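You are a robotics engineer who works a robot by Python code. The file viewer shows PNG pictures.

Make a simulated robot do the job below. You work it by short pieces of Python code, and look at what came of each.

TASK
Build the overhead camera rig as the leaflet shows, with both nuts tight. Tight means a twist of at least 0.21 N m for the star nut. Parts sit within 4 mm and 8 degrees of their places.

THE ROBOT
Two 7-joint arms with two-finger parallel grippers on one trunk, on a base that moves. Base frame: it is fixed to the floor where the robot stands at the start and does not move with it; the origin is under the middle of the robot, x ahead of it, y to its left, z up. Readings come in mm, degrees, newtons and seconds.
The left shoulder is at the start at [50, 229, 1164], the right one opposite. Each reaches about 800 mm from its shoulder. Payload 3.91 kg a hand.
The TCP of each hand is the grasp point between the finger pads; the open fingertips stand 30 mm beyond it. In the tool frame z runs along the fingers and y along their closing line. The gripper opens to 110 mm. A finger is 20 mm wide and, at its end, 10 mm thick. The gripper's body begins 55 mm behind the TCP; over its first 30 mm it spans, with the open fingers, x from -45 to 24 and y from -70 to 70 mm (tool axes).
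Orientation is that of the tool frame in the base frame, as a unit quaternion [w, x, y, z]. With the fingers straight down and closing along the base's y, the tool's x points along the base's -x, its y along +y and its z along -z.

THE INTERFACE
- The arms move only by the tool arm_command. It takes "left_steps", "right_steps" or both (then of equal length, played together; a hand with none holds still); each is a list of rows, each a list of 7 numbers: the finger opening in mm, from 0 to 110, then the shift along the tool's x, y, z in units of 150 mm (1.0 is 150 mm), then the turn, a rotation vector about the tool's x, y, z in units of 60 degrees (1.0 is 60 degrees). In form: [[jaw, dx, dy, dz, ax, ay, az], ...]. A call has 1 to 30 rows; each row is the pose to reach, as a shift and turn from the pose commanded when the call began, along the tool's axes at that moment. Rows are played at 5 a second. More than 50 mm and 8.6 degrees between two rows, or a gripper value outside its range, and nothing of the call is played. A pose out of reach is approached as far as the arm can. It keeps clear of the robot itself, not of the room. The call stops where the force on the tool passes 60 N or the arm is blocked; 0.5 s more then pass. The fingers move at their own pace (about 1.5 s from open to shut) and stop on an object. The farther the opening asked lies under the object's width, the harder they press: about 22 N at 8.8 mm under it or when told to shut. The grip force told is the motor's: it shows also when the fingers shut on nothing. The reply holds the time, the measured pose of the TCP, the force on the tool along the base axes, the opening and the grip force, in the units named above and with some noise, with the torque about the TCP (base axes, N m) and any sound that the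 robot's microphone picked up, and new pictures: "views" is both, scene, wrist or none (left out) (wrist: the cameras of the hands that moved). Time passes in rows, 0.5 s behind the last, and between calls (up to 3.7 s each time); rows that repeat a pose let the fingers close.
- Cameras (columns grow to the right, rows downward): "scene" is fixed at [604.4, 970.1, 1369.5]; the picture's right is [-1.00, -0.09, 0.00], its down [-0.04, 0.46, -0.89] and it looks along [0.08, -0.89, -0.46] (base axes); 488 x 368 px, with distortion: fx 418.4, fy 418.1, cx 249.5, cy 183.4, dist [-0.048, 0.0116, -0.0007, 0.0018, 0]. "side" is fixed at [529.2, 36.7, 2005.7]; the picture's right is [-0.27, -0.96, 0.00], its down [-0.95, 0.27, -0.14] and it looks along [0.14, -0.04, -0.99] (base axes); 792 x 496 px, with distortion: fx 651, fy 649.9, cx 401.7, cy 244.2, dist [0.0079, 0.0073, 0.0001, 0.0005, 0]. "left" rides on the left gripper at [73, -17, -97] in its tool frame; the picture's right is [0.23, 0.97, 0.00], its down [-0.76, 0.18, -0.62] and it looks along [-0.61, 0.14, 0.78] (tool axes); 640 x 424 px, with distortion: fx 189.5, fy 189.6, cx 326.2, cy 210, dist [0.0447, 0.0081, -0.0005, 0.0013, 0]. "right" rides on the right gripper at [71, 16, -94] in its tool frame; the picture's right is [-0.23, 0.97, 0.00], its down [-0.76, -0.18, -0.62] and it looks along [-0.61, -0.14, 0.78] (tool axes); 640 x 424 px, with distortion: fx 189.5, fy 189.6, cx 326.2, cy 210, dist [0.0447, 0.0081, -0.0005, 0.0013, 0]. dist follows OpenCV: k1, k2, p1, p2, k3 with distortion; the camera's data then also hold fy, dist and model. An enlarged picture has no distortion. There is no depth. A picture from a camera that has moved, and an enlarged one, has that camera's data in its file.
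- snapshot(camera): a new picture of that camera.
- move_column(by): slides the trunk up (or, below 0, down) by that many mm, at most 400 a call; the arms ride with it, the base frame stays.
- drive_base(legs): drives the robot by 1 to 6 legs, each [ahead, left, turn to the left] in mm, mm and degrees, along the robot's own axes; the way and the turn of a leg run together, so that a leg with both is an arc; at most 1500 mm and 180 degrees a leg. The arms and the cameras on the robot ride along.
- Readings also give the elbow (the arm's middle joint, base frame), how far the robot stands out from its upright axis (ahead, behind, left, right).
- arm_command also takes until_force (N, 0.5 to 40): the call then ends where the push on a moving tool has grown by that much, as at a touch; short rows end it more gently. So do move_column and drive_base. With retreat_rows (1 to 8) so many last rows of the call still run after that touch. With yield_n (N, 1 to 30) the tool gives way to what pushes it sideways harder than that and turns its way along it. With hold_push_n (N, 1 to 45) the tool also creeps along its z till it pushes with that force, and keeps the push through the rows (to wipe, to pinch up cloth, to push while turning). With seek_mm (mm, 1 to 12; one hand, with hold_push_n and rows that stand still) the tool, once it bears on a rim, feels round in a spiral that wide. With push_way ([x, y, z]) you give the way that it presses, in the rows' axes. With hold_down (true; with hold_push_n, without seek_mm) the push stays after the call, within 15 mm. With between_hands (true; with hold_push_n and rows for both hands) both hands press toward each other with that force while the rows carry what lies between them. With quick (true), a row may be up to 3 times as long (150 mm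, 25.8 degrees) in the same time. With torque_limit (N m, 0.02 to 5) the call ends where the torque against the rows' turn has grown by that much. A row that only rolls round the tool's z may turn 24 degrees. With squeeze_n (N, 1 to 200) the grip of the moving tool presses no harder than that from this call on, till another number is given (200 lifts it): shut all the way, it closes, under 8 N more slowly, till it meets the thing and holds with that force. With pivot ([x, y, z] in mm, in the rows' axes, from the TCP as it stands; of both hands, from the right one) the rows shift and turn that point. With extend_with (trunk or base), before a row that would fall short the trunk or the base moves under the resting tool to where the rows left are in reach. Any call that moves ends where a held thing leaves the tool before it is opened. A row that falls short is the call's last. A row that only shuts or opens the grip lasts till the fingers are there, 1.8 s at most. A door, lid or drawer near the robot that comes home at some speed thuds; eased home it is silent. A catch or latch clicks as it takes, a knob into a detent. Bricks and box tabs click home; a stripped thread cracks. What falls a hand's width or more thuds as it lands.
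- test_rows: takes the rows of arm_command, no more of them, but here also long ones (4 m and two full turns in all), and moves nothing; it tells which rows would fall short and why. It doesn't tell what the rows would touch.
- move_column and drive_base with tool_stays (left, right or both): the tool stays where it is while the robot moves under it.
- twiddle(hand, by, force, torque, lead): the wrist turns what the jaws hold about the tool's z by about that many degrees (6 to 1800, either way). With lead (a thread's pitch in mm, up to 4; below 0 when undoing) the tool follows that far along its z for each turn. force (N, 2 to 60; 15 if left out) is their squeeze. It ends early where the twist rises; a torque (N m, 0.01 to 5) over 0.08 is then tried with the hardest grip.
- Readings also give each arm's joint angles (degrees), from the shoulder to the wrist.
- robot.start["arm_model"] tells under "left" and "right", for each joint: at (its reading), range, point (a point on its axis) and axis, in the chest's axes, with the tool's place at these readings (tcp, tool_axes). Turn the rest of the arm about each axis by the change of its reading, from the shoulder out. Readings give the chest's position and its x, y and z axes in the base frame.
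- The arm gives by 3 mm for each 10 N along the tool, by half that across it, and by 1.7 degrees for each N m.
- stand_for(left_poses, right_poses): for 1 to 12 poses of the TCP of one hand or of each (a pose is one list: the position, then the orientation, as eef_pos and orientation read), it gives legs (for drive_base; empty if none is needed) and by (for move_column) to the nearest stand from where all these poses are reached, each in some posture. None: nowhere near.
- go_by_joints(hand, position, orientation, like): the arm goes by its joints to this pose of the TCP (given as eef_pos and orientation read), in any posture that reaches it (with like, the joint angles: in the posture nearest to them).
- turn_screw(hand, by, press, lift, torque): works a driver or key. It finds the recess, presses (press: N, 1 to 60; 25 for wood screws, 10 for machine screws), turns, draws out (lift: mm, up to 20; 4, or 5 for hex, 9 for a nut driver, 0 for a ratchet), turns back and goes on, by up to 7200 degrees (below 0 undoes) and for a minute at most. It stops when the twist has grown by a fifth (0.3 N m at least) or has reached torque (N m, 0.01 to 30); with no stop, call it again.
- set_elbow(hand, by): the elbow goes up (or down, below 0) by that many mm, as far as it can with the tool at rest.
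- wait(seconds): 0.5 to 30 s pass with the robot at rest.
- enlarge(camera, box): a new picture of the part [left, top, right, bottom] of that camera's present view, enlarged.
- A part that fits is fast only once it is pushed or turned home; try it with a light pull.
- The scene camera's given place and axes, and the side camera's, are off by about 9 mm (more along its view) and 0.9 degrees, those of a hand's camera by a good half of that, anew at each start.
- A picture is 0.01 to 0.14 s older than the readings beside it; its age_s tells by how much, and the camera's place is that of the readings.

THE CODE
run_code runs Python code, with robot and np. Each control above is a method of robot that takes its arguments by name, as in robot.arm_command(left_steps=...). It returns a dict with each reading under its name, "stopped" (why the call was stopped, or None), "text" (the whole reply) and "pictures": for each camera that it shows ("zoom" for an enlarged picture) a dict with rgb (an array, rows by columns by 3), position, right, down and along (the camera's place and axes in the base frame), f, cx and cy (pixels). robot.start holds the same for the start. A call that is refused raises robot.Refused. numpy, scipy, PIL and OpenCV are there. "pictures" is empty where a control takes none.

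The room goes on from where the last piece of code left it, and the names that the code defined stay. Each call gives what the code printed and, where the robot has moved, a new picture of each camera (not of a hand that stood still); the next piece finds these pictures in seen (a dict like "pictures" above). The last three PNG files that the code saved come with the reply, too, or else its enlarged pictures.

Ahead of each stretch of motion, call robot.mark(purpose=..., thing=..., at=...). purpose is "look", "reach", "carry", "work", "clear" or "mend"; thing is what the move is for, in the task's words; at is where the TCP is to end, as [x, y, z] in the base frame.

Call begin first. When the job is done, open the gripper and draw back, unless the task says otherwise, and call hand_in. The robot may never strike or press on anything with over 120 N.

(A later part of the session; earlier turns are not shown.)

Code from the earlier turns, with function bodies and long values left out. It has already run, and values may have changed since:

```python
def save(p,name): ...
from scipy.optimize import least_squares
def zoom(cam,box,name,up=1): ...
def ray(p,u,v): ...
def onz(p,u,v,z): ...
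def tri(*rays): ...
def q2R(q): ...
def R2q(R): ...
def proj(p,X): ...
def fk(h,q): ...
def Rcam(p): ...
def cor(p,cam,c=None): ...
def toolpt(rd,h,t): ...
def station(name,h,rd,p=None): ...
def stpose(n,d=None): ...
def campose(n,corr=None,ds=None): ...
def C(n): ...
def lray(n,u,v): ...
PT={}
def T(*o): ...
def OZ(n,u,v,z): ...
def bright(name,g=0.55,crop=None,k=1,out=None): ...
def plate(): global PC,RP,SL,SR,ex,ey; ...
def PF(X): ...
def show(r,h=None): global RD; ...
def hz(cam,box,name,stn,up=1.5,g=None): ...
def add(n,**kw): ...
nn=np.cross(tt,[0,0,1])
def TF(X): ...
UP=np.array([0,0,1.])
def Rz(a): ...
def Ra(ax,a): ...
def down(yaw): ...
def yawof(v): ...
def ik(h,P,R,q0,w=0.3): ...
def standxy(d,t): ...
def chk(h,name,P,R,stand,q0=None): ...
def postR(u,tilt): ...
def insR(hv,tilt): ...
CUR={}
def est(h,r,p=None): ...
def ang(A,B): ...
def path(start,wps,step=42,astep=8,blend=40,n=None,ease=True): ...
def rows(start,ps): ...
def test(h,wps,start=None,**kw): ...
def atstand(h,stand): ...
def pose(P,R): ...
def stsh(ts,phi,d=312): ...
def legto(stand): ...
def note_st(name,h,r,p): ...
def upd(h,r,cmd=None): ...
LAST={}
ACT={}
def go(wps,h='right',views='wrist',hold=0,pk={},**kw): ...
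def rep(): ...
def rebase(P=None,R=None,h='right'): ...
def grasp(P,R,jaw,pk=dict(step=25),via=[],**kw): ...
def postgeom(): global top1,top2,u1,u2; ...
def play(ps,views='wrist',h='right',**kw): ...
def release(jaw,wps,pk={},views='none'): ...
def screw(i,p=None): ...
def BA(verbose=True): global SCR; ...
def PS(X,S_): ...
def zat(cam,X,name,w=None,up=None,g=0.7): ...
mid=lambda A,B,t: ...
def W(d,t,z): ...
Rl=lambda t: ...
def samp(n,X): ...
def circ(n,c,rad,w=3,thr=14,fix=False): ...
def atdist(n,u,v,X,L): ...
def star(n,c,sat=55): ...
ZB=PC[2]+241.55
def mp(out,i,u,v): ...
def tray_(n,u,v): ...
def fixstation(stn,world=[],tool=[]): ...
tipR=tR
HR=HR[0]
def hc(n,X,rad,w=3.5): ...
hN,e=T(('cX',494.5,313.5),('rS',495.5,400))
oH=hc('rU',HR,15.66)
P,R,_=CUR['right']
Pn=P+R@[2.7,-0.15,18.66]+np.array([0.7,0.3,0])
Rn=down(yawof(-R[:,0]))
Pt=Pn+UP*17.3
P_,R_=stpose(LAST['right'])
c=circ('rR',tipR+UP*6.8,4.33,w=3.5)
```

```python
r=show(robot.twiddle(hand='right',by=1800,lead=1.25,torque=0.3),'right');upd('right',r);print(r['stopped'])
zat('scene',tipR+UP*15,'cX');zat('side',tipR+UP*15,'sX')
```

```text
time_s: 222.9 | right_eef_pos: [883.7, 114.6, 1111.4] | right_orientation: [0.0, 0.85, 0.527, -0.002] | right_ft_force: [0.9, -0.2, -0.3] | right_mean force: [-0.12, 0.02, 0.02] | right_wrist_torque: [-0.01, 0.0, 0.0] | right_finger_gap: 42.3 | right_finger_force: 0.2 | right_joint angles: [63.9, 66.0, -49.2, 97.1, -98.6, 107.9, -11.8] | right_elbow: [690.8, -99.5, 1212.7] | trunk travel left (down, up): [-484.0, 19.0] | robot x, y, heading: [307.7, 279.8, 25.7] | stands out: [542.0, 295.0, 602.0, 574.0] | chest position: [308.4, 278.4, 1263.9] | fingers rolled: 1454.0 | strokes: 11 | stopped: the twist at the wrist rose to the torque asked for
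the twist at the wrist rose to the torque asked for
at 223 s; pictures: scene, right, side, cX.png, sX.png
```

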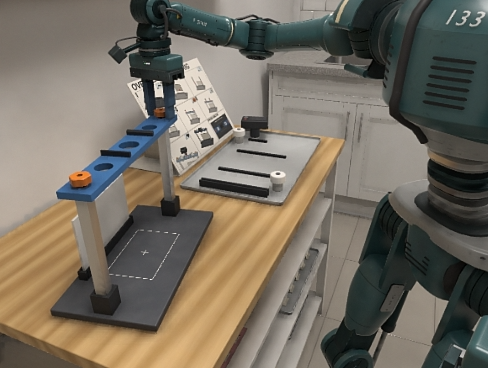

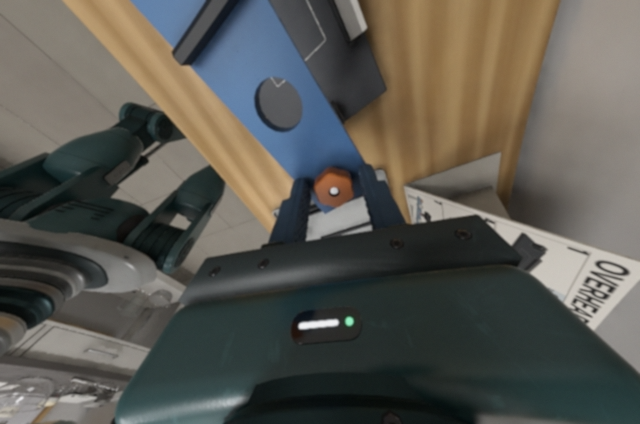

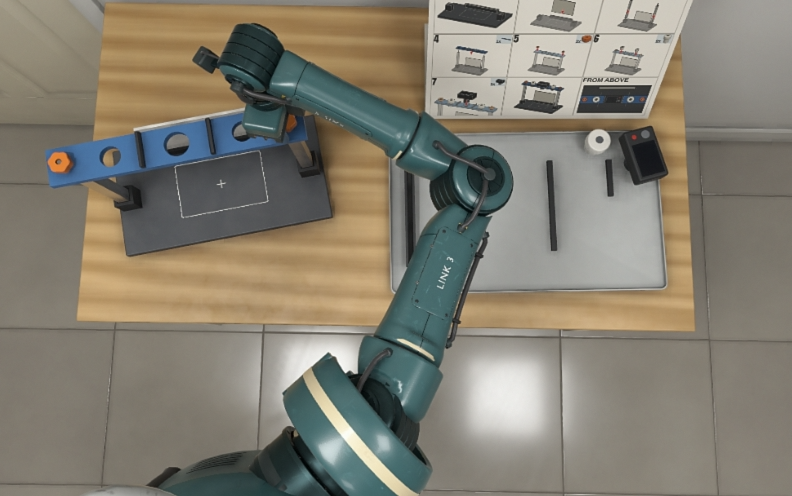

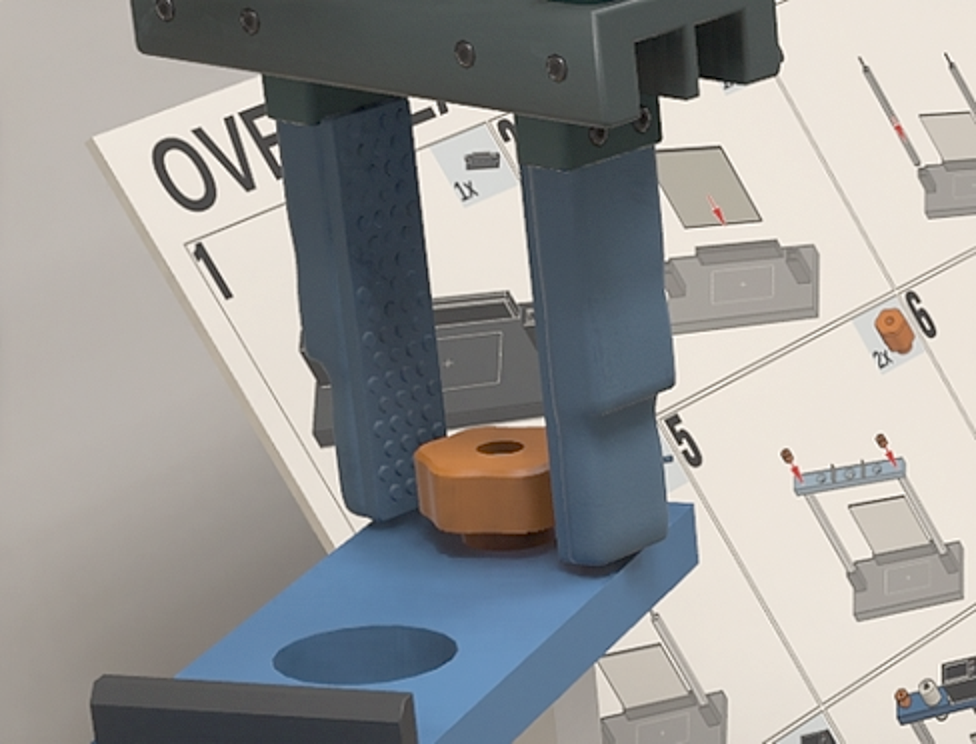

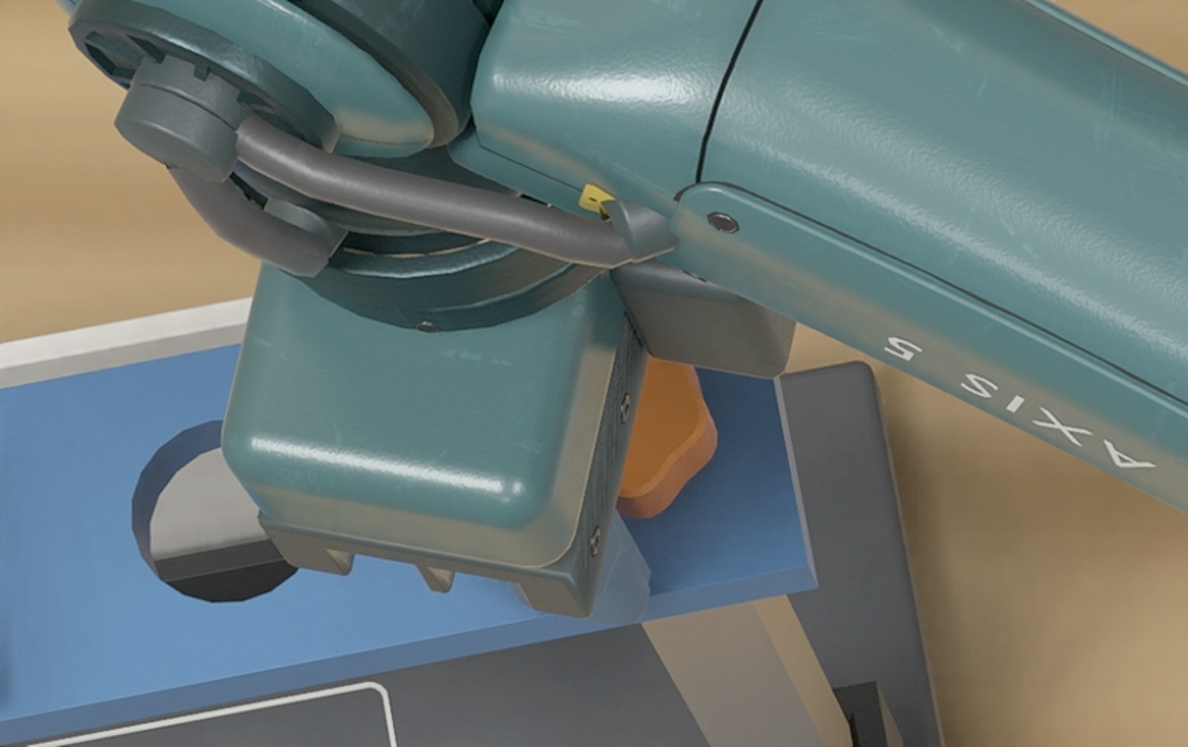

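```python
L1=PT['lamp1'].copy()
def width(n,X,ua,ub,v):
    o,a=ray(C(n),ua,v);o,b=ray(C(n),ub,v);a2=a[:2]/np.linalg.norm(a[:2]);b2=b[:2]/np.linalg.norm(b[:2]);w=(X-o)[:2];return a2[0]*w[1]-a2[1]*w[0],b2[0]*w[1]-b2[1]*w[0]
print('stem',width('cU',L1,197.5,374,690),'head',width('cU',L1,166,416,540))
def zfront(n,X,rad,u,v):
    o,d=ray(C(n),u,v);s=(np.linalg.norm((X-o)[:2])-rad)/np.linalg.norm(d[:2]);return o[2]+s*d[2]
print('head bottom',zfront('cU',L1,21.2,290,630),'stem bottom',zfront('cC',L1,15,636,562))
gL=L1+UP*12;RgL=down(245)
P,R,_=CUR['right'];CUR['right']=(P,R,42);Pb=P+UP*45
w8=[(W(200,255,1130),RgL,62),(gL+UP*100,RgL,62),(gL+UP*32,RgL,62)]
HL=PC+ey*98+UP*241.55;RpL=down(275)
test('right',[(Pb,R,46)]+w8+[(gL,RgL,46),(gL+UP*130,RgL,0),(W(140,300,1190),down(255),0),(HL+UP*110,RpL,0),(HL+UP*33,RpL,0)],blend=60)
robot.mark(purpose='clear',thing='second star nut',at=Pb.tolist())
r=go([(Pb,R,48)],views='none')
if r['stopped'] is None:
    rebase(ACT['right'][0]+UP*1,mid(ACT['right'][1],R,.5))
    robot.mark(purpose='reach',thing='lamp',at=gL.tolist())
    r=go(w8,pk=dict(step=40,blend=60))
    zat('side',HL,'sY');zat('side',HR,'sZ');zat('side',PC+UP*241.55,'sC2')
    HL=circ('sY',HL,15.66)[0];HR=circ('sZ',HR,15.66)[0];HC=circ('sC2',PC+UP*241.55,18.85)[0];print(PF(HL),PF(HC),PF(HR))
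    hz('right',[240,90,430,220],'rV',LAST['right']);zat('scene',L1+UP*45,'cAA',w=85)
    P_,R_=stpose(LAST['right']);c=circ('rV',L1,7,w=4);print(c,R_.T@(c[0]-P_),R_[:,2]*57.3)
```

```text
stem (np.float64(-14.818879346521097), np.float64(15.143349459788489)) head (np.float64(-20.7105826992874), np.float64(21.24842762127676))
head bottom 851.7778828530938 stem bottom 825.1956108127415
test right every row is in reach
2 rows; stopped: None
time_s: 223.8 | right_eef_pos: [882.6, 114.5, 1157.6] | right_orientation: [0.0, 0.85, 0.527, -0.002] | right_ft_force: [-0.4, 0.0, 0.6] | right_wrist_torque: [-0.01, 0.0, -0.01] | right_finger_gap: 48.6 | right_finger_force: 0.1 | right_joint angles: [75.6, 66.4, -55.8, 95.6, -94.0, 111.6, -11.1] | right_elbow: [695.4, -96.3, 1238.5] | right joints allow a turn about the tool's z of: [180.0, -160.0] | trunk travel left (down, up): [-484.0, 19.0] | robot x, y, heading: [307.6, 279.7, 25.7] | stands out: [541.0, 295.0, 602.0, 573.0] | chest position: [308.4, 278.5, 1263.4]
  vs cmd [-1.1 -0.1  1.2] 0.00
13 rows; stopped: None
time_s: 226.8 | right_eef_pos: [631.5, -56.2, 915.5] | right_orientation: [0.0, 0.845, 0.534, 0.001] | right_ft_force: [0.8, 0.1, -0.1] | right_wrist_torque: [-0.02, -0.03, -0.01] | right_finger_gap: 62.3 | right_finger_force: 0.0 | right_joint angles: [57.3, 115.4, -108.9, 132.4, -116.9, 45.6, -13.2] | right_elbow: [488.9, -208.9, 1320.0] | right joints allow a turn about the tool's z of: [210.0, -170.0] | trunk travel left (down, up): [-484.0, 19.0] | robot x, y, heading: [307.6, 279.7, 25.7] | stands out: [348.0, 295.0, 602.0, 578.0] | chest position: [308.3, 278.4, 1264.0]
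R32 read [631.5 -56.2 915.5] cam [632.37 -57.5  916.65] fk [631.16 -57.63 915.07] dang 0.18
  vs cmd [ 0.57  0.82 -0.42] 0.47
[ -0.25  97.7  241.55] [  0.18  -0.37 241.55] [  0.64 -98.4  241.55]
(array([631.9 , -57.52, 872.49]), np.float64(7.76), '40/60') [-0.75  0.17 43.58] [  0.17   0.11 -57.3 ]
at 227 s; pictures: scene, right, side, sC2.png, rV.png, cAA.png
```

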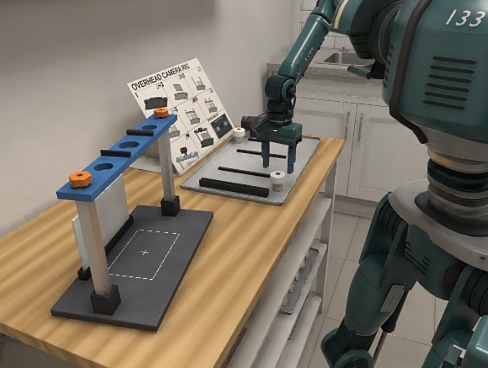

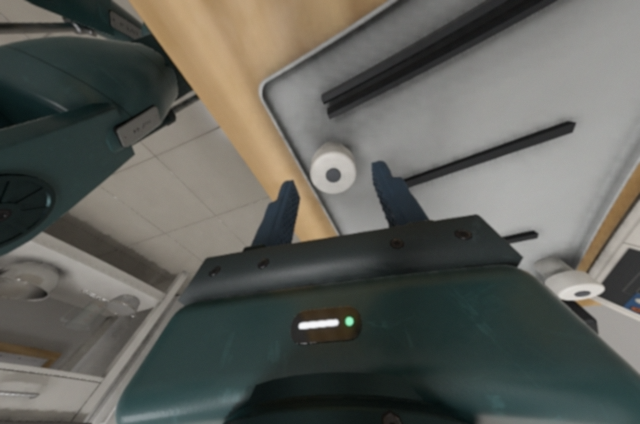

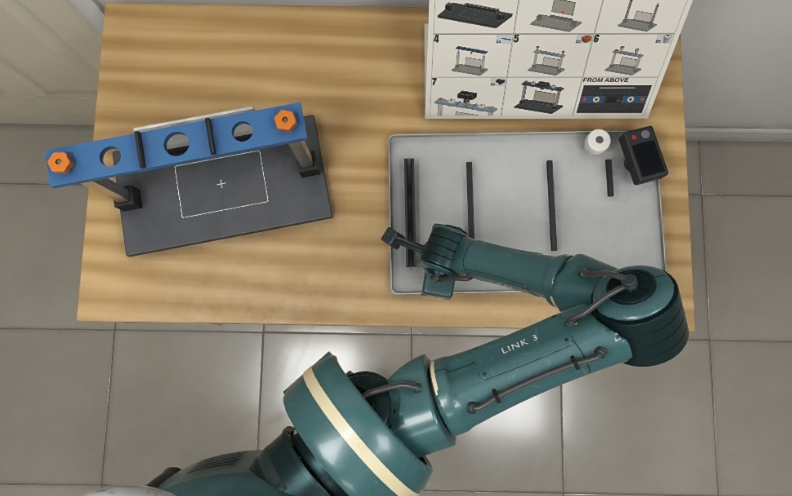

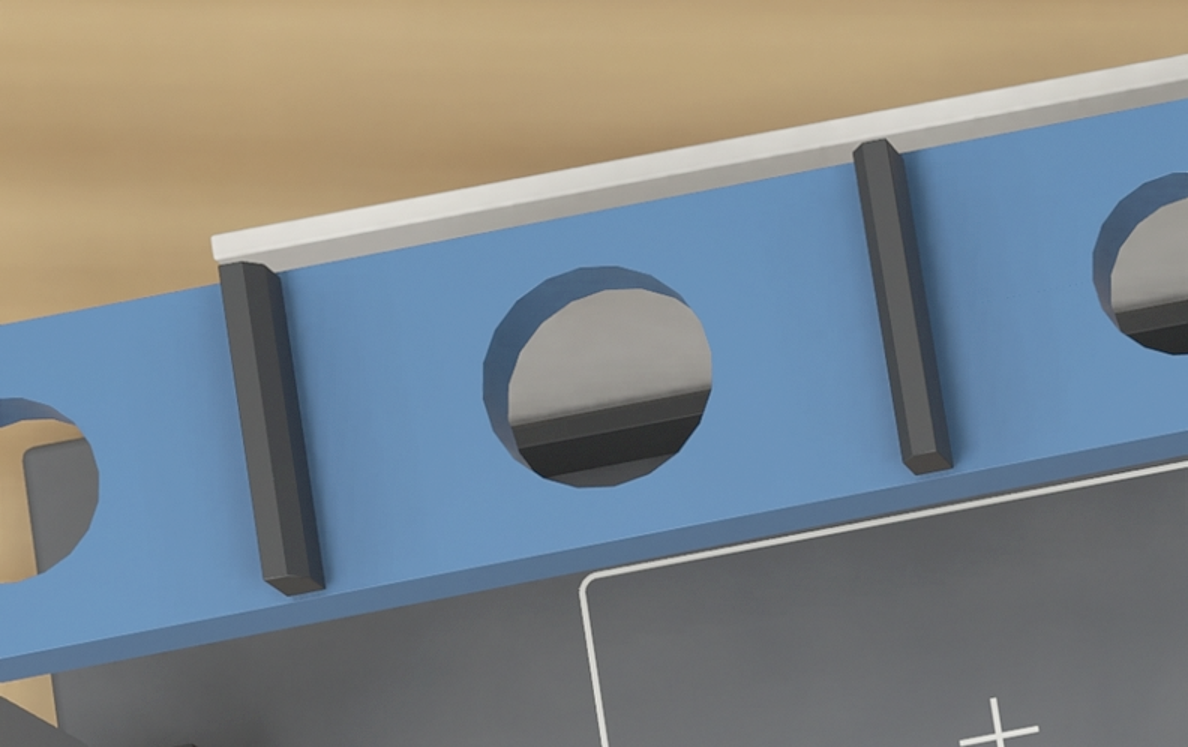

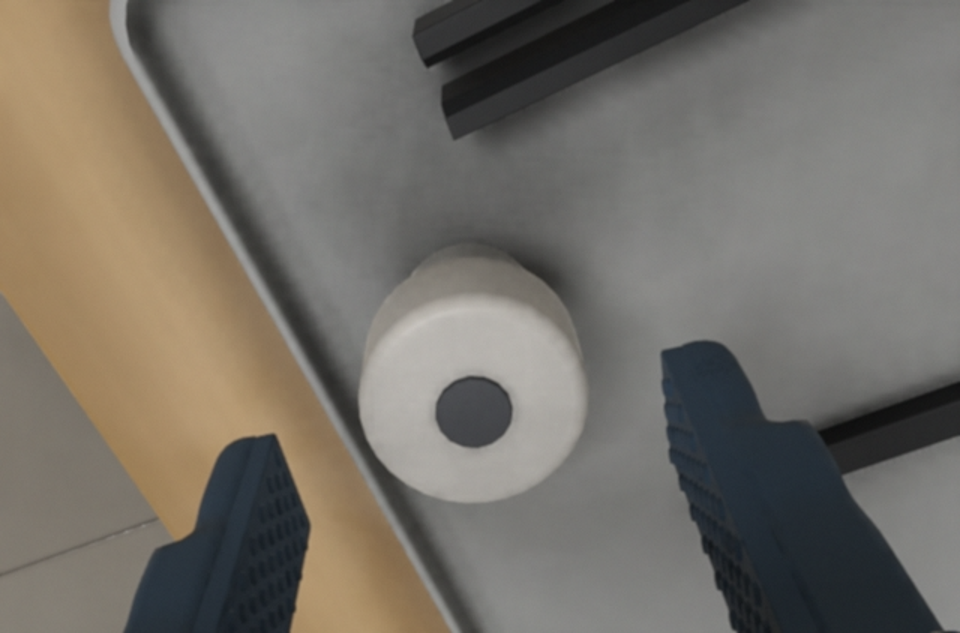

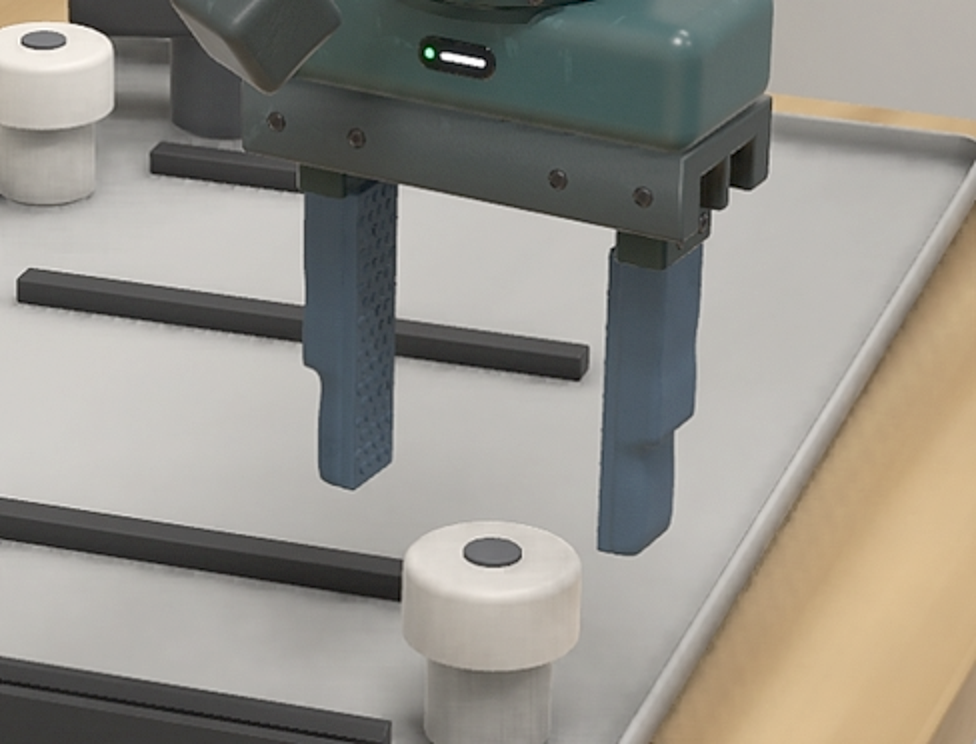

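```python
P_,R_=fixstation('R32',[('rV',474,413,L1)],[('cAA',u,v,screw(i)) for i,(u,v) in enumerate([(643.5,197),(558,179.5),(357,138),(276.5,121.5)])]);print(R_.T@(L1-P_))
rebase(P_,R_);gL=L1+UP*13
robot.mark(purpose='reach',thing='lamp',at=gL.tolist())
r=grasp(gL,RgL,58,pk=dict(step=17))
if r['stopped'] is None and 39<r['right_finger_gap']<44:
    pL=HL+UP*(61.8+7)
    robot.mark(purpose='carry',thing='lamp',at=(HL+UP*34).tolist())
    r=go([(gL+UP*110,RgL,0),(W(150,330,1165),down(257),0),(pL+UP*26,RpL,0),(pL,RpL,0)],pk=dict(step=40,blend=70))
    hz('right',[230,30,430,240],'rW',LAST['right']);zat('scene',HL+UP*30,'cX');zat('side',HL+UP*35,'sX')
```

```text
R32 [ 0.02 -0.02  0.01] [-0.12  0.32 -0.18] res 0.26714109507472017
[-1.37 -0.01 43.4 ]
3 rows; stopped: None
time_s: 228.7 | right_eef_pos: [630.2, -58.1, 883.4] | right_orientation: [0.0, 0.842, 0.539, -0.003] | right_ft_force: [-0.1, -0.4, 0.9] | right_wrist_torque: [0.01, -0.05, 0.01] | right_finger_gap: 40.4 | right_finger_force: 22.1 | right_joint angles: [56.7, 109.6, -113.4, 128.3, -122.1, 42.0, -8.8] | right_elbow: [513.6, -207.5, 1303.4] | right joints allow a turn about the tool's z of: [210.0, -220.0] | trunk travel left (down, up): [-484.0, 19.0] | robot x, y, heading: [307.7, 279.7, 25.7] | stands out: [348.0, 295.0, 602.0, 589.0] | chest position: [308.3, 278.4, 1264.0]
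R33 read [630.2 -58.1 883.4] cam [632.11 -58.01 884.8 ] fk [631.2  -57.98 883.65] dang 0.10
  vs cmd [-0.22 -0.39 -1.39] 0.39
19 rows; stopped: None
time_s: 232.9 | right_eef_pos: [905.3, 375.5, 1144.4] | right_orientation: [0.0, 0.676, 0.737, -0.001] | right_ft_force: [-0.6, 0.0, 0.0] | right_wrist_torque: [0.0, 0.01, 0.03] | right_finger_gap: 40.4 | right_finger_force: 22.0 | right_joint angles: [93.3, 25.1, -81.5, 64.3, -91.7, 100.3, -29.9] | right_elbow: [761.5, 118.5, 1281.7] | right joints allow a turn about the tool's z of: [200.0, -140.0] | trunk travel left (down, up): [-484.0, 19.0] | robot x, y, heading: [307.7, 279.7, 25.7] | stands out: [646.0, 295.0, 602.0, 410.0] | chest position: [308.9, 278.2, 1262.7]
R34 read [ 905.3  375.5 1144.4] cam [ 904.99  375.98 1146.99] fk [ 905.65  375.68 1144.84] dang 0.19
  vs cmd [-0.19  0.36 -2.5 ] 0.15
at 233 s; pictures: scene, right, side, rW.png, cX.png, sX.png
```

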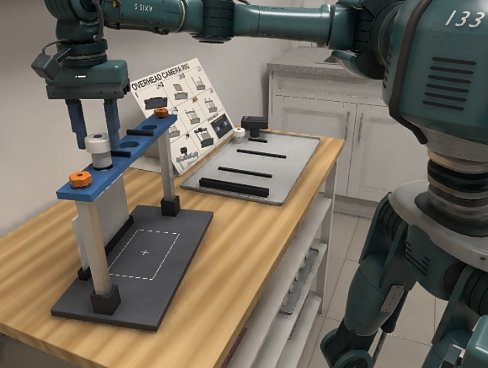

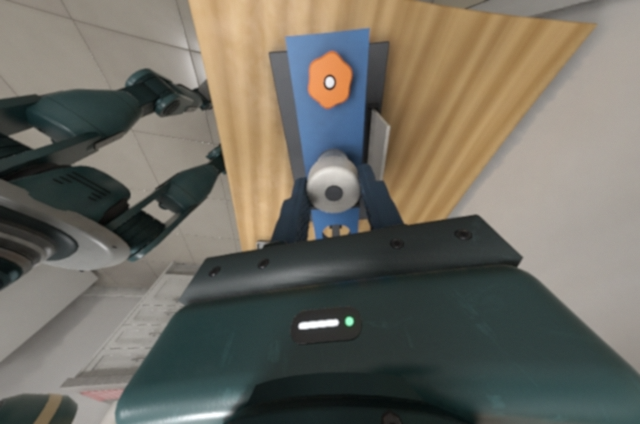

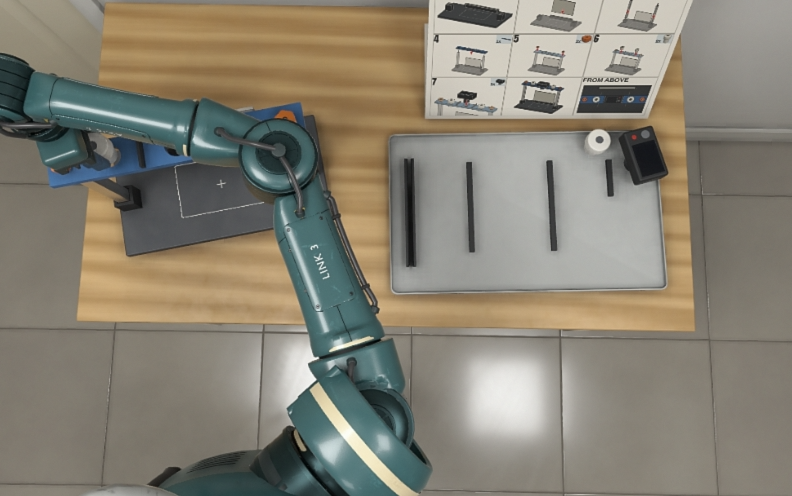

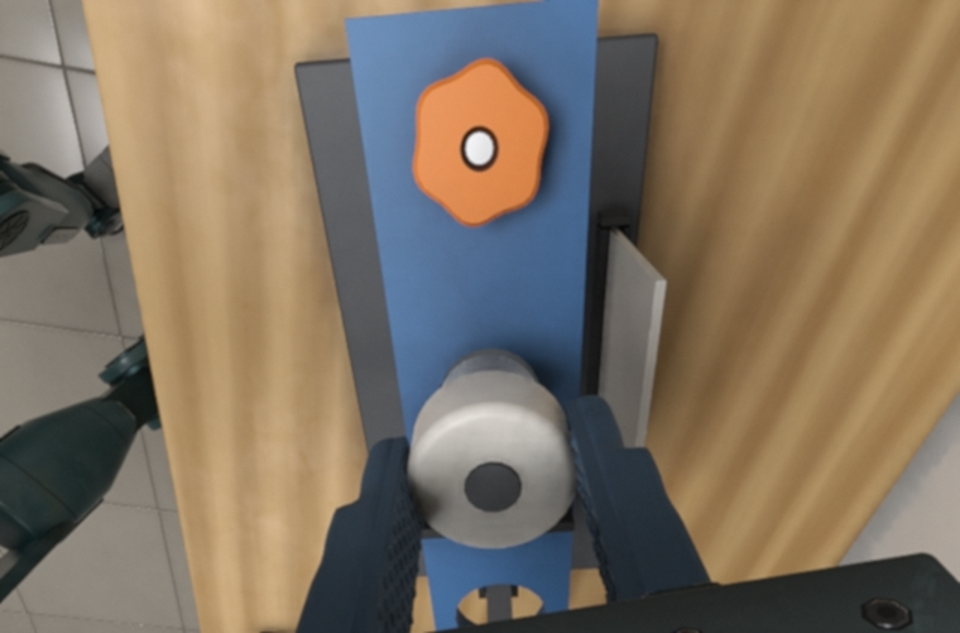

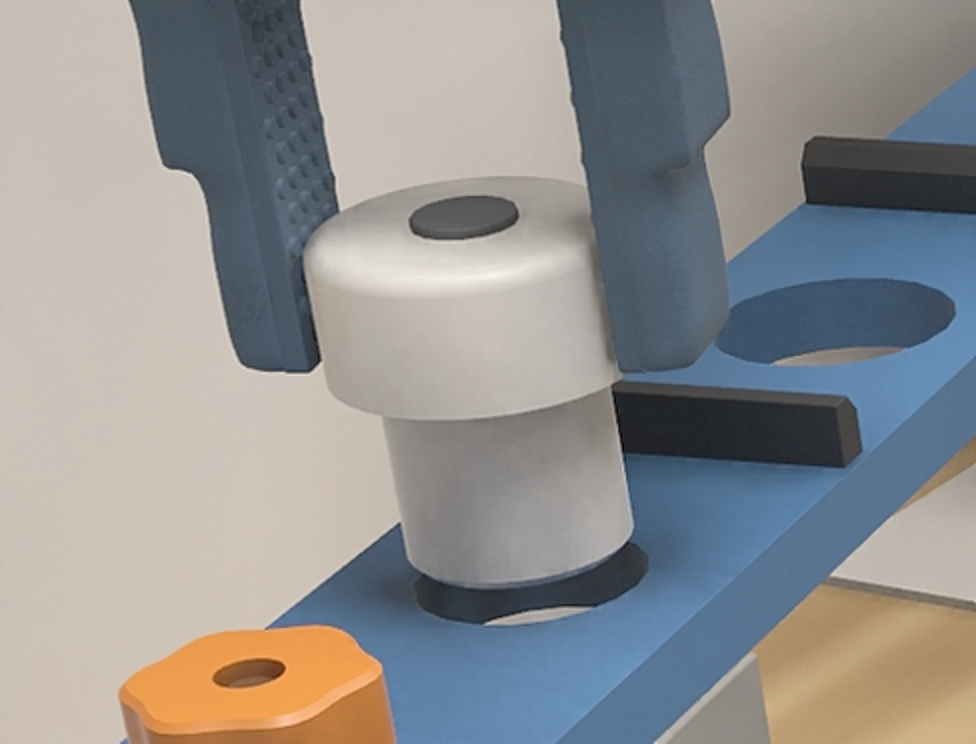

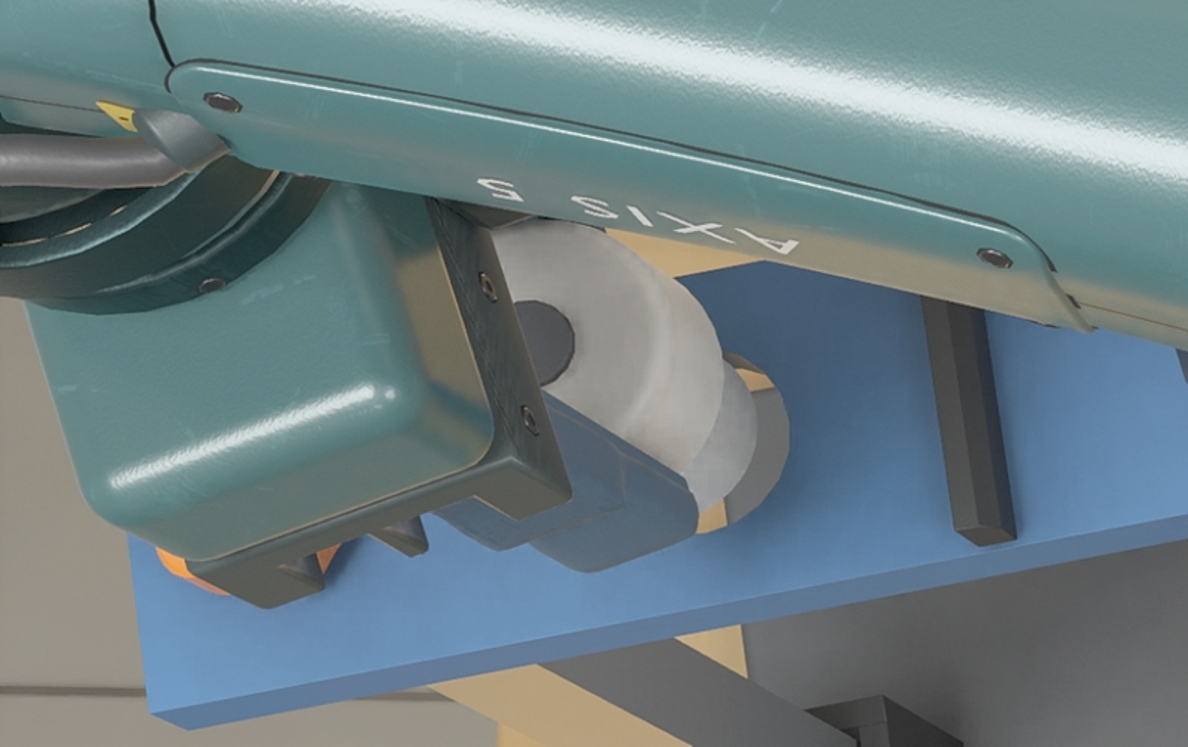

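```python
b,e=T(('cX',463.5,215),('sX',528,342));print(b-HL,e)
def rim(obs,rad,X0):
    rs=[ray(C(n),u,v) for n,u,v in obs]
    s=least_squares(lambda X:[np.linalg.norm((o+d*(X[2]-o[2])/d[2]-X)[:2])-rad for o,d in rs],X0);return s.x,s.fun
X,f=rim([('cX',440,581),('cX',490,588),('cX',550,581),('cX',600,562),('cX',630,537),('cX',409,564),('sX',756,425),('sX',746,466),('sX',722,498),('sX',750,395)],15,HL+UP*6);print(X-HL,f)
P_,R_=stpose(LAST['right']);print(R_[:,2]*57.3,b+R_[:,2]*48-HL)
def lat(n,X,pa,pb):
    out=[]
    for p in (pa,pb):
        o,a=ray(C(n),*p);a=a[:2]/np.linalg.norm(a[:2]);w=(X-o)[:2];out.append(-(a[0]*w[1]-a[1]*w[0]))
    return np.array([-a[1],a[0]]),np.mean(out),out
print(lat('cX',HL,(405,550),(632,520)),lat('cX',HL,(384,425),(612,390)))
```

```text
[ 0.1   1.24 54.3 ] [0.1, 0.1]
[0.08 1.95 6.47] [-0.39  0.21  0.31 -0.27 -0.18 -0.08  0.02 -0.08  0.05  0.01]
[ -0.01  -0.08 -57.3 ] [0.09 1.17 6.3 ]
(array([0.9 , 0.43]), np.float64(0.9431116008626788), [np.float64(15.991976950767992), np.float64(-14.105753749042634)]) (array([0.9 , 0.43]), np.float64(0.6348022044528534), [np.float64(15.616545547383225), np.float64(-14.346941138477519)])
at 233 s; pictures: none, as the robot has not moved
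```

```python
P,R,_=CUR['right'];P=P+np.array([-0.1,-1.7,0])
robot.mark(purpose='carry',thing='lamp',at=(P-UP*34).tolist())
r=play([(P-UP*z,R,0) for z in [2,4.5,7,9.5,13,18,23,28,32,35,38]],until_force=5)
zat('scene',HL+UP*30,'cX');zat('side',HL+UP*35,'sX')
```

```text
11 rows; stopped: stopped in row 11 (right hand): the force on the tool changed by as much as was asked; the commanded pose now lies on the row's line, as far along as the tool got
time_s: 235.9 | right_eef_pos: [903.8, 375.0, 1111.7] | right_orientation: [0.001, 0.673, 0.739, 0.0] | right_ft_force: [0.8, 0.2, 0.0] | right_wrist_torque: [0.01, 0.0, 0.02] | right_finger_gap: 40.4 | right_finger_force: 21.8 | right_joint angles: [90.1, 26.1, -82.5, 66.1, -93.0, 97.1, -29.9] | right_elbow: [761.9, 112.2, 1266.2] | right joints allow a turn about the tool's z of: [200.0, -140.0] | trunk travel left (down, up): [-483.0, 20.0] | robot x, y, heading: [307.7, 279.8, 25.7] | stands out: [644.0, 295.0, 602.0, 414.0] | chest position: [308.7, 278.4, 1262.7] | stopped in row 11 (right hand): the force on the tool changed by as much as was asked; the commanded pose now lies on the row's line, as far along as the tool got
R35 read [ 903.8  375.  1111.7] cam [ 905.23  375.29 1113.01] fk [ 904.58  374.44 1110.94] dang 0.06
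at 236 s; pictures: scene, right, side, cX.png, sX.png
```

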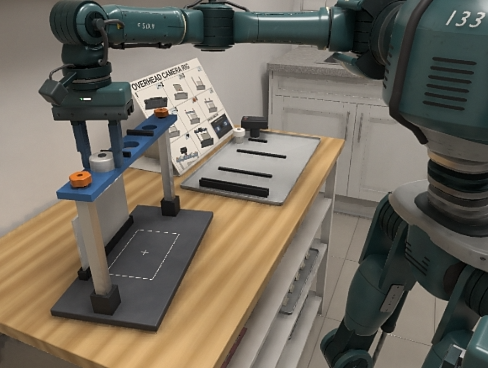

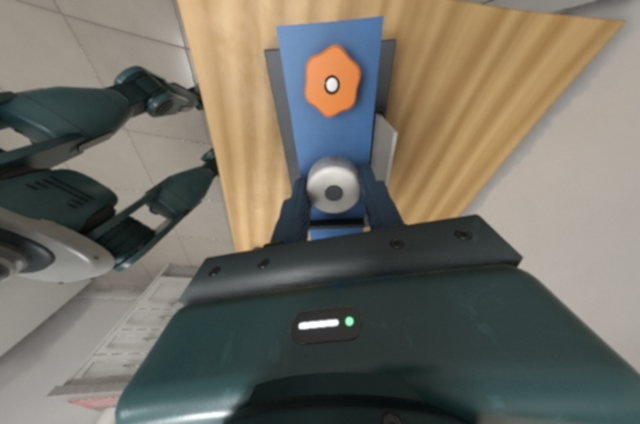

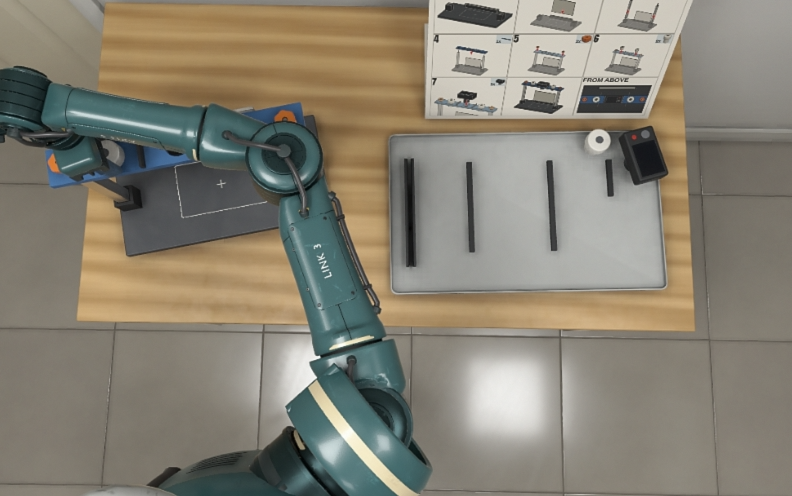

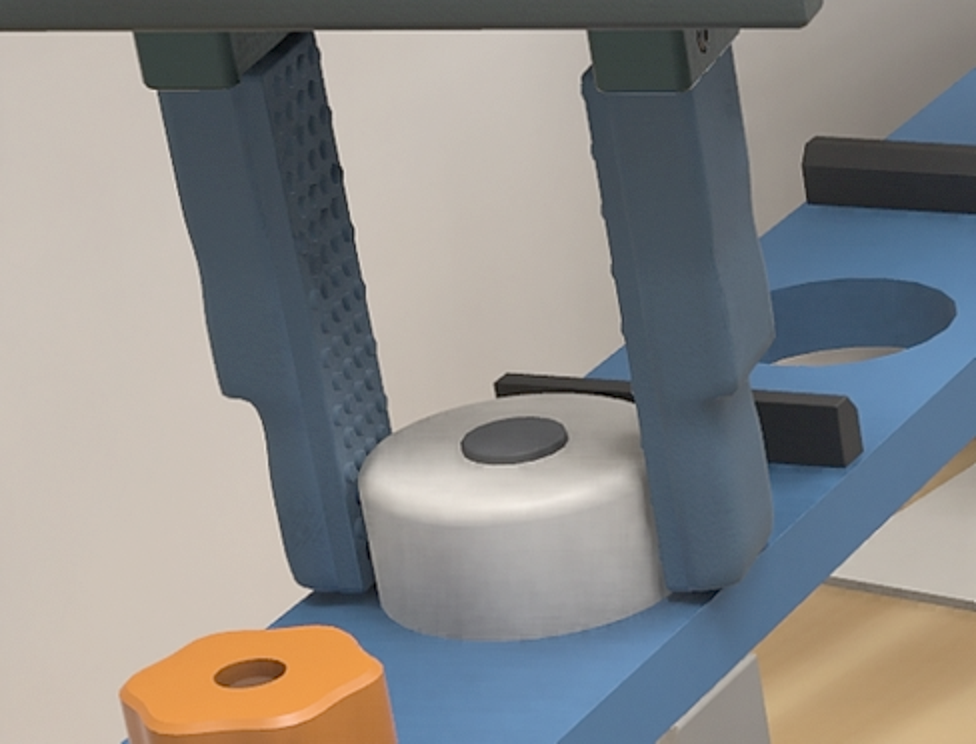

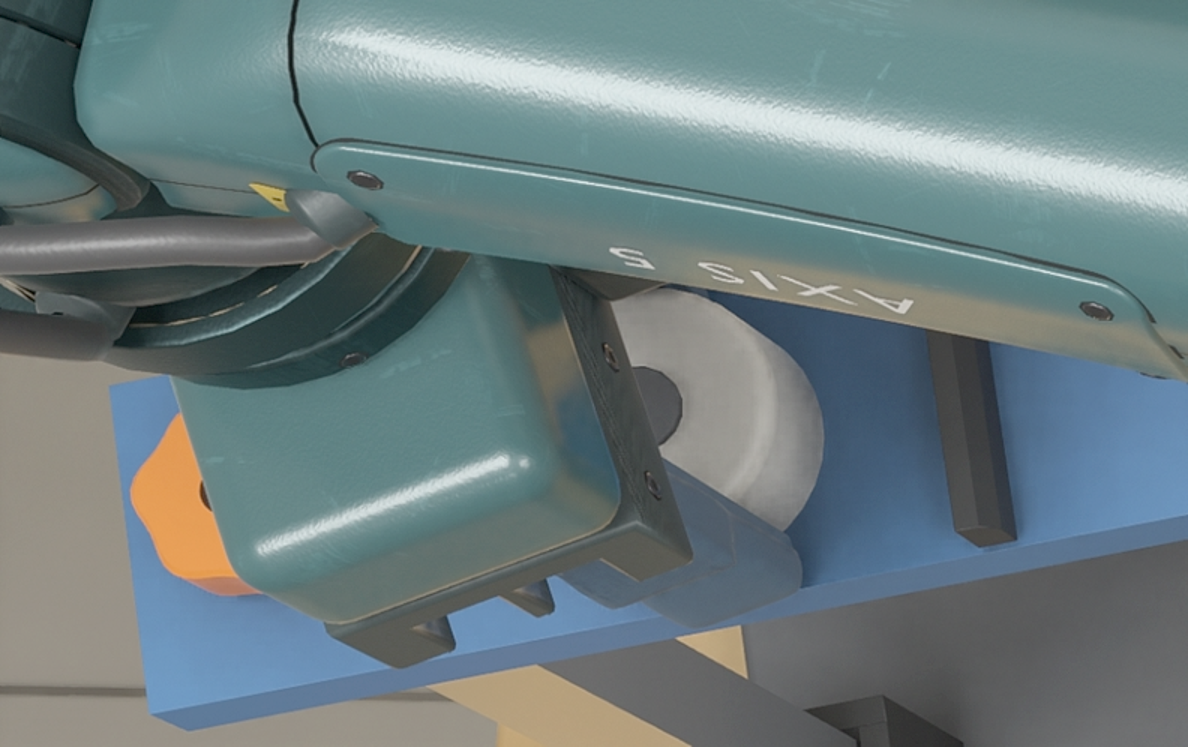

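```python
print('lamp',T(('cX',514.5,438),('sX',637,407))[0]-HL)
zt=PT['grey'][2];print(PT['red'],PT['grey'])
zat('side',np.array([729,-468,880.]),'sCam',g=0.5);zat('scene',np.array([735,-468,860.]),'cCam',w=62,g=0.5)
b=RD['robot x, y, heading'];c0=TF(np.array([b[0],b[1],0]));ST2=(308,c0[1]-110,b[2]);print(c0,ST2,legto(ST2))
chk('right','lamp2',PT['lamp2']+UP*13,down(245),ST2);chk('right','cam',np.array([729,-468,896.]),down(181),ST2,q0=[60,50,-70,90,-80,70,0])
chk('right','camIn',HC+UP*100,down(85),ST2,q0=[90,10,-90,60,-80,90,120]);chk('right','lampR',HR+UP*70,down(-95),ST2)
```

```text
lamp [-0.69 -0.34 21.15]
[ 762.6  -456.86  892.67] [ 762.45 -478.09  892.61]
[-310.99  356.99    0.  ] (308, np.float64(246.99147376696357), 25.7) [-72.18678734976974, -83.05428902969055, 0.0]
r lamp2      dist 564 err 0.0 [ 29.  91. -81.  53. -52.  52. -90.] elbow [ 101. -110. 1252.]
r cam        dist 578 err 0.0 [ 22.  93. -89.  46. -30.  51. -45.] elbow [  95. -115. 1260.]
r camIn      dist 565 err 0.0 [ 107.   19. -105.   52.  -72.   93.  152.] elbow [ 152.  244. 1348.]
r lampR      dist 510 err 0.0 [101.  40. -93.  74. -83.  95. -25.] elbow [ 190.  143. 1308.]
at 236 s; pictures: sCam.png, cCam.png
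```

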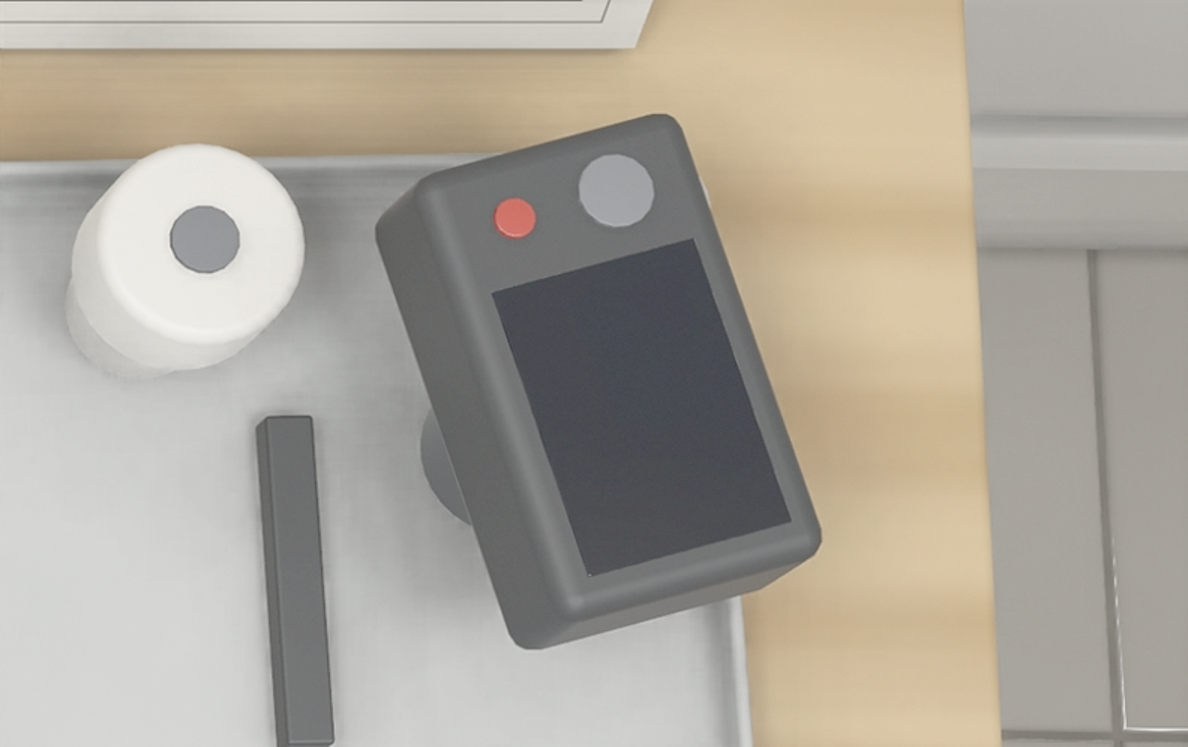

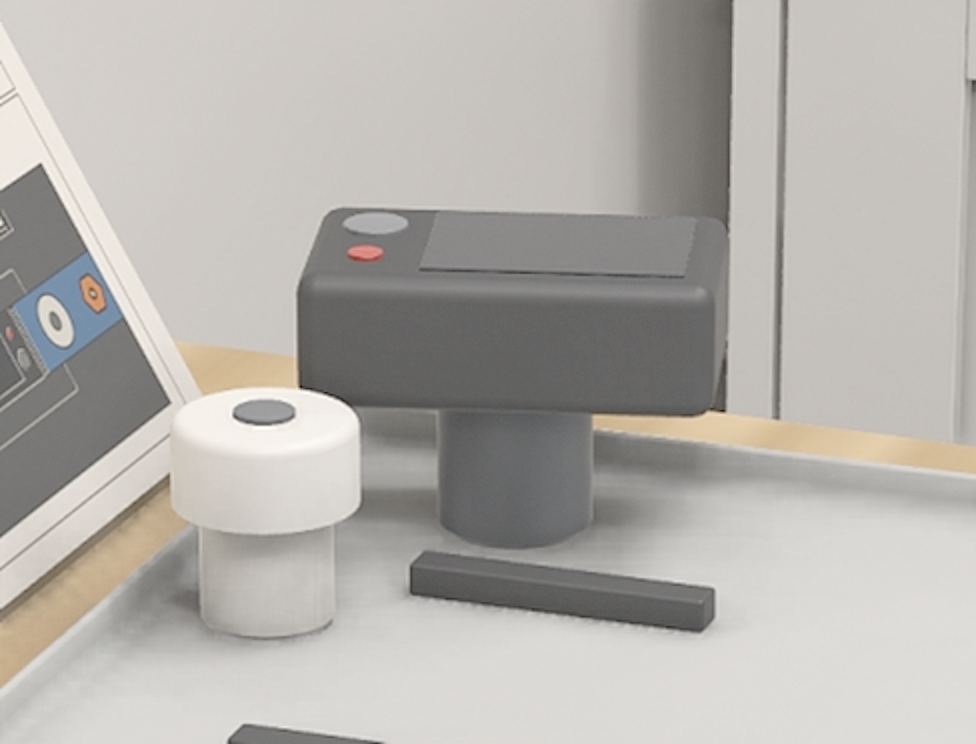

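```python
sc=[T(('sCam',*a),('cCam',*b_)) for a,b_ in [((492,293),(420,267)),((693,238),(438,211)),((791,520),(696,219)),((589,576),(685,274))]];print(sc)
zs=np.mean([s[0][2] for s in sc]);SC=np.array([OZ('sCam',*a,zs) for a in [(492,293),(693,238),(791,520),(589,576)]])
cu=SC[0]+SC[1]-SC[2]-SC[3];cu/=np.linalg.norm(cu);cv_=np.cross(UP,cu);m=SC.mean(0)
nrm,o_,o2=lat('cCam',m,(438,470),(594,470));CAMC=m+cu*o_/(nrm@cu[:2]);print('yaw',yawof(cu),yawof(SC[0]+SC[3]-SC[1]-SC[2])-90,'centre',CAMC,'lens dia',o2[0]-o2[1],'body',lat('cCam',CAMC,(297,310),(729,240)))
print('body bottom',zfront('cCam',CAMC,28,516,411))
SCl=(SC-CAMC)@np.stack([cu,cv_,UP],1);print(SCl)
print('ribs',PF(OZ('sC2',326,588,ZB)),PF(OZ('sC2',917,475,ZB)))
P,R,_=CUR['right'];Pb=P+UP*50;L2=PT['lamp2'].copy();gL=L2+UP*14;RgL=down(265)
robot.mark(purpose='clear',thing='lamp',at=Pb.tolist())
r=release(58,[(Pb,R,58)])
if r['stopped'] is None:
    robot.mark(purpose='reach',thing='second lamp',at=gL.tolist())
    r=show(robot.drive_base(legs=[legto(ST2)]),'right');r2=robot.snapshot(camera='right');r['pictures']['right']=r2['pictures']['right'];upd('right',r)
    w9=[(W(240,170,1150),down(270),58),(gL+UP*100-nn*15,RgL,58),(gL+UP*34,RgL,58)]
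    test('right',w9+[(gL,RgL,58)],blend=60);print(TF(CUR['right'][0]))
```

```text
[(array([ 749.24, -447.57,  892.58]), [0.1, 0.1]), (array([ 749.16, -489.47,  892.23]), [0.1, 0.1]), (array([ 689.68, -489.1 ,  892.1 ]), [0.0, 0.0]), (array([ 689.65, -447.1 ,  892.83]), [0.1, 0.1])]
yaw -0.37746175927998304 -0.2298732831468442 centre [ 729.27 -468.37  892.44] lens dia 36.066459805869144 body (array([1.  , 0.05]), np.float64(0.9347601585713861), [np.float64(50.16460155337025), np.float64(-48.295081236227475)])
body bottom 861.6981174629718
[[ 19.8   20.86   0.  ]
 [ 19.89 -20.86   0.  ]
 [-39.47 -20.83   0.  ]
 [-39.6   20.83   0.  ]]
ribs [-26.79  48.04 241.55] [-26.52 -49.42 241.55]
3 rows; stopped: None
time_s: 237.2 | right_eef_pos: [902.9, 374.9, 1161.6] | right_orientation: [0.0, 0.673, 0.739, -0.001] | right_ft_force: [0.9, 0.3, 0.6] | right_wrist_torque: [0.01, 0.0, 0.02] | right_finger_gap: 58.3 | right_finger_force: 0.0 | right_joint angles: [94.8, 25.0, -80.9, 64.0, -91.0, 102.0, -30.4] | right_elbow: [760.4, 115.8, 1291.6] | right joints allow a turn about the tool's z of: [200.0, -140.0] | trunk travel left (down, up): [-483.0, 20.0] | robot x, y, heading: [307.6, 279.7, 25.7] | stands out: [643.0, 295.0, 602.0, 410.0] | chest position: [308.8, 278.2, 1262.7]
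  vs cmd [-1.62 -0.24 -0.76] 0.17
time_s: 239.1 | right_eef_pos: [873.0, 269.5, 1161.2] | right_orientation: [0.001, 0.673, 0.739, 0.0] | right_ft_force: [0.3, 0.4, -0.2] | right_wrist_torque: [-0.04, 0.0, -0.01] | right_finger_gap: 58.3 | right_finger_force: 0.2 | right_joint angles: [94.8, 24.9, -80.9, 63.8, -91.0, 102.0, -30.5] | right_elbow: [728.7, 13.8, 1286.6] | trunk travel left (down, up): [-483.0, 20.0] | robot x, y, heading: [279.6, 175.9, 25.6] | stands out: [644.0, 295.0, 602.0, 409.0] | chest position: [278.5, 173.8, 1262.8]
R36 read [ 873.   269.5 1161.2] cam [ 875.16  270.76 1165.12] fk [ 874.21  270.18 1161.58] dang 0.11
test right every row is in reach
[ 233.87  511.94 1163.16]
at 239 s; pictures: scene, right, left, side
```

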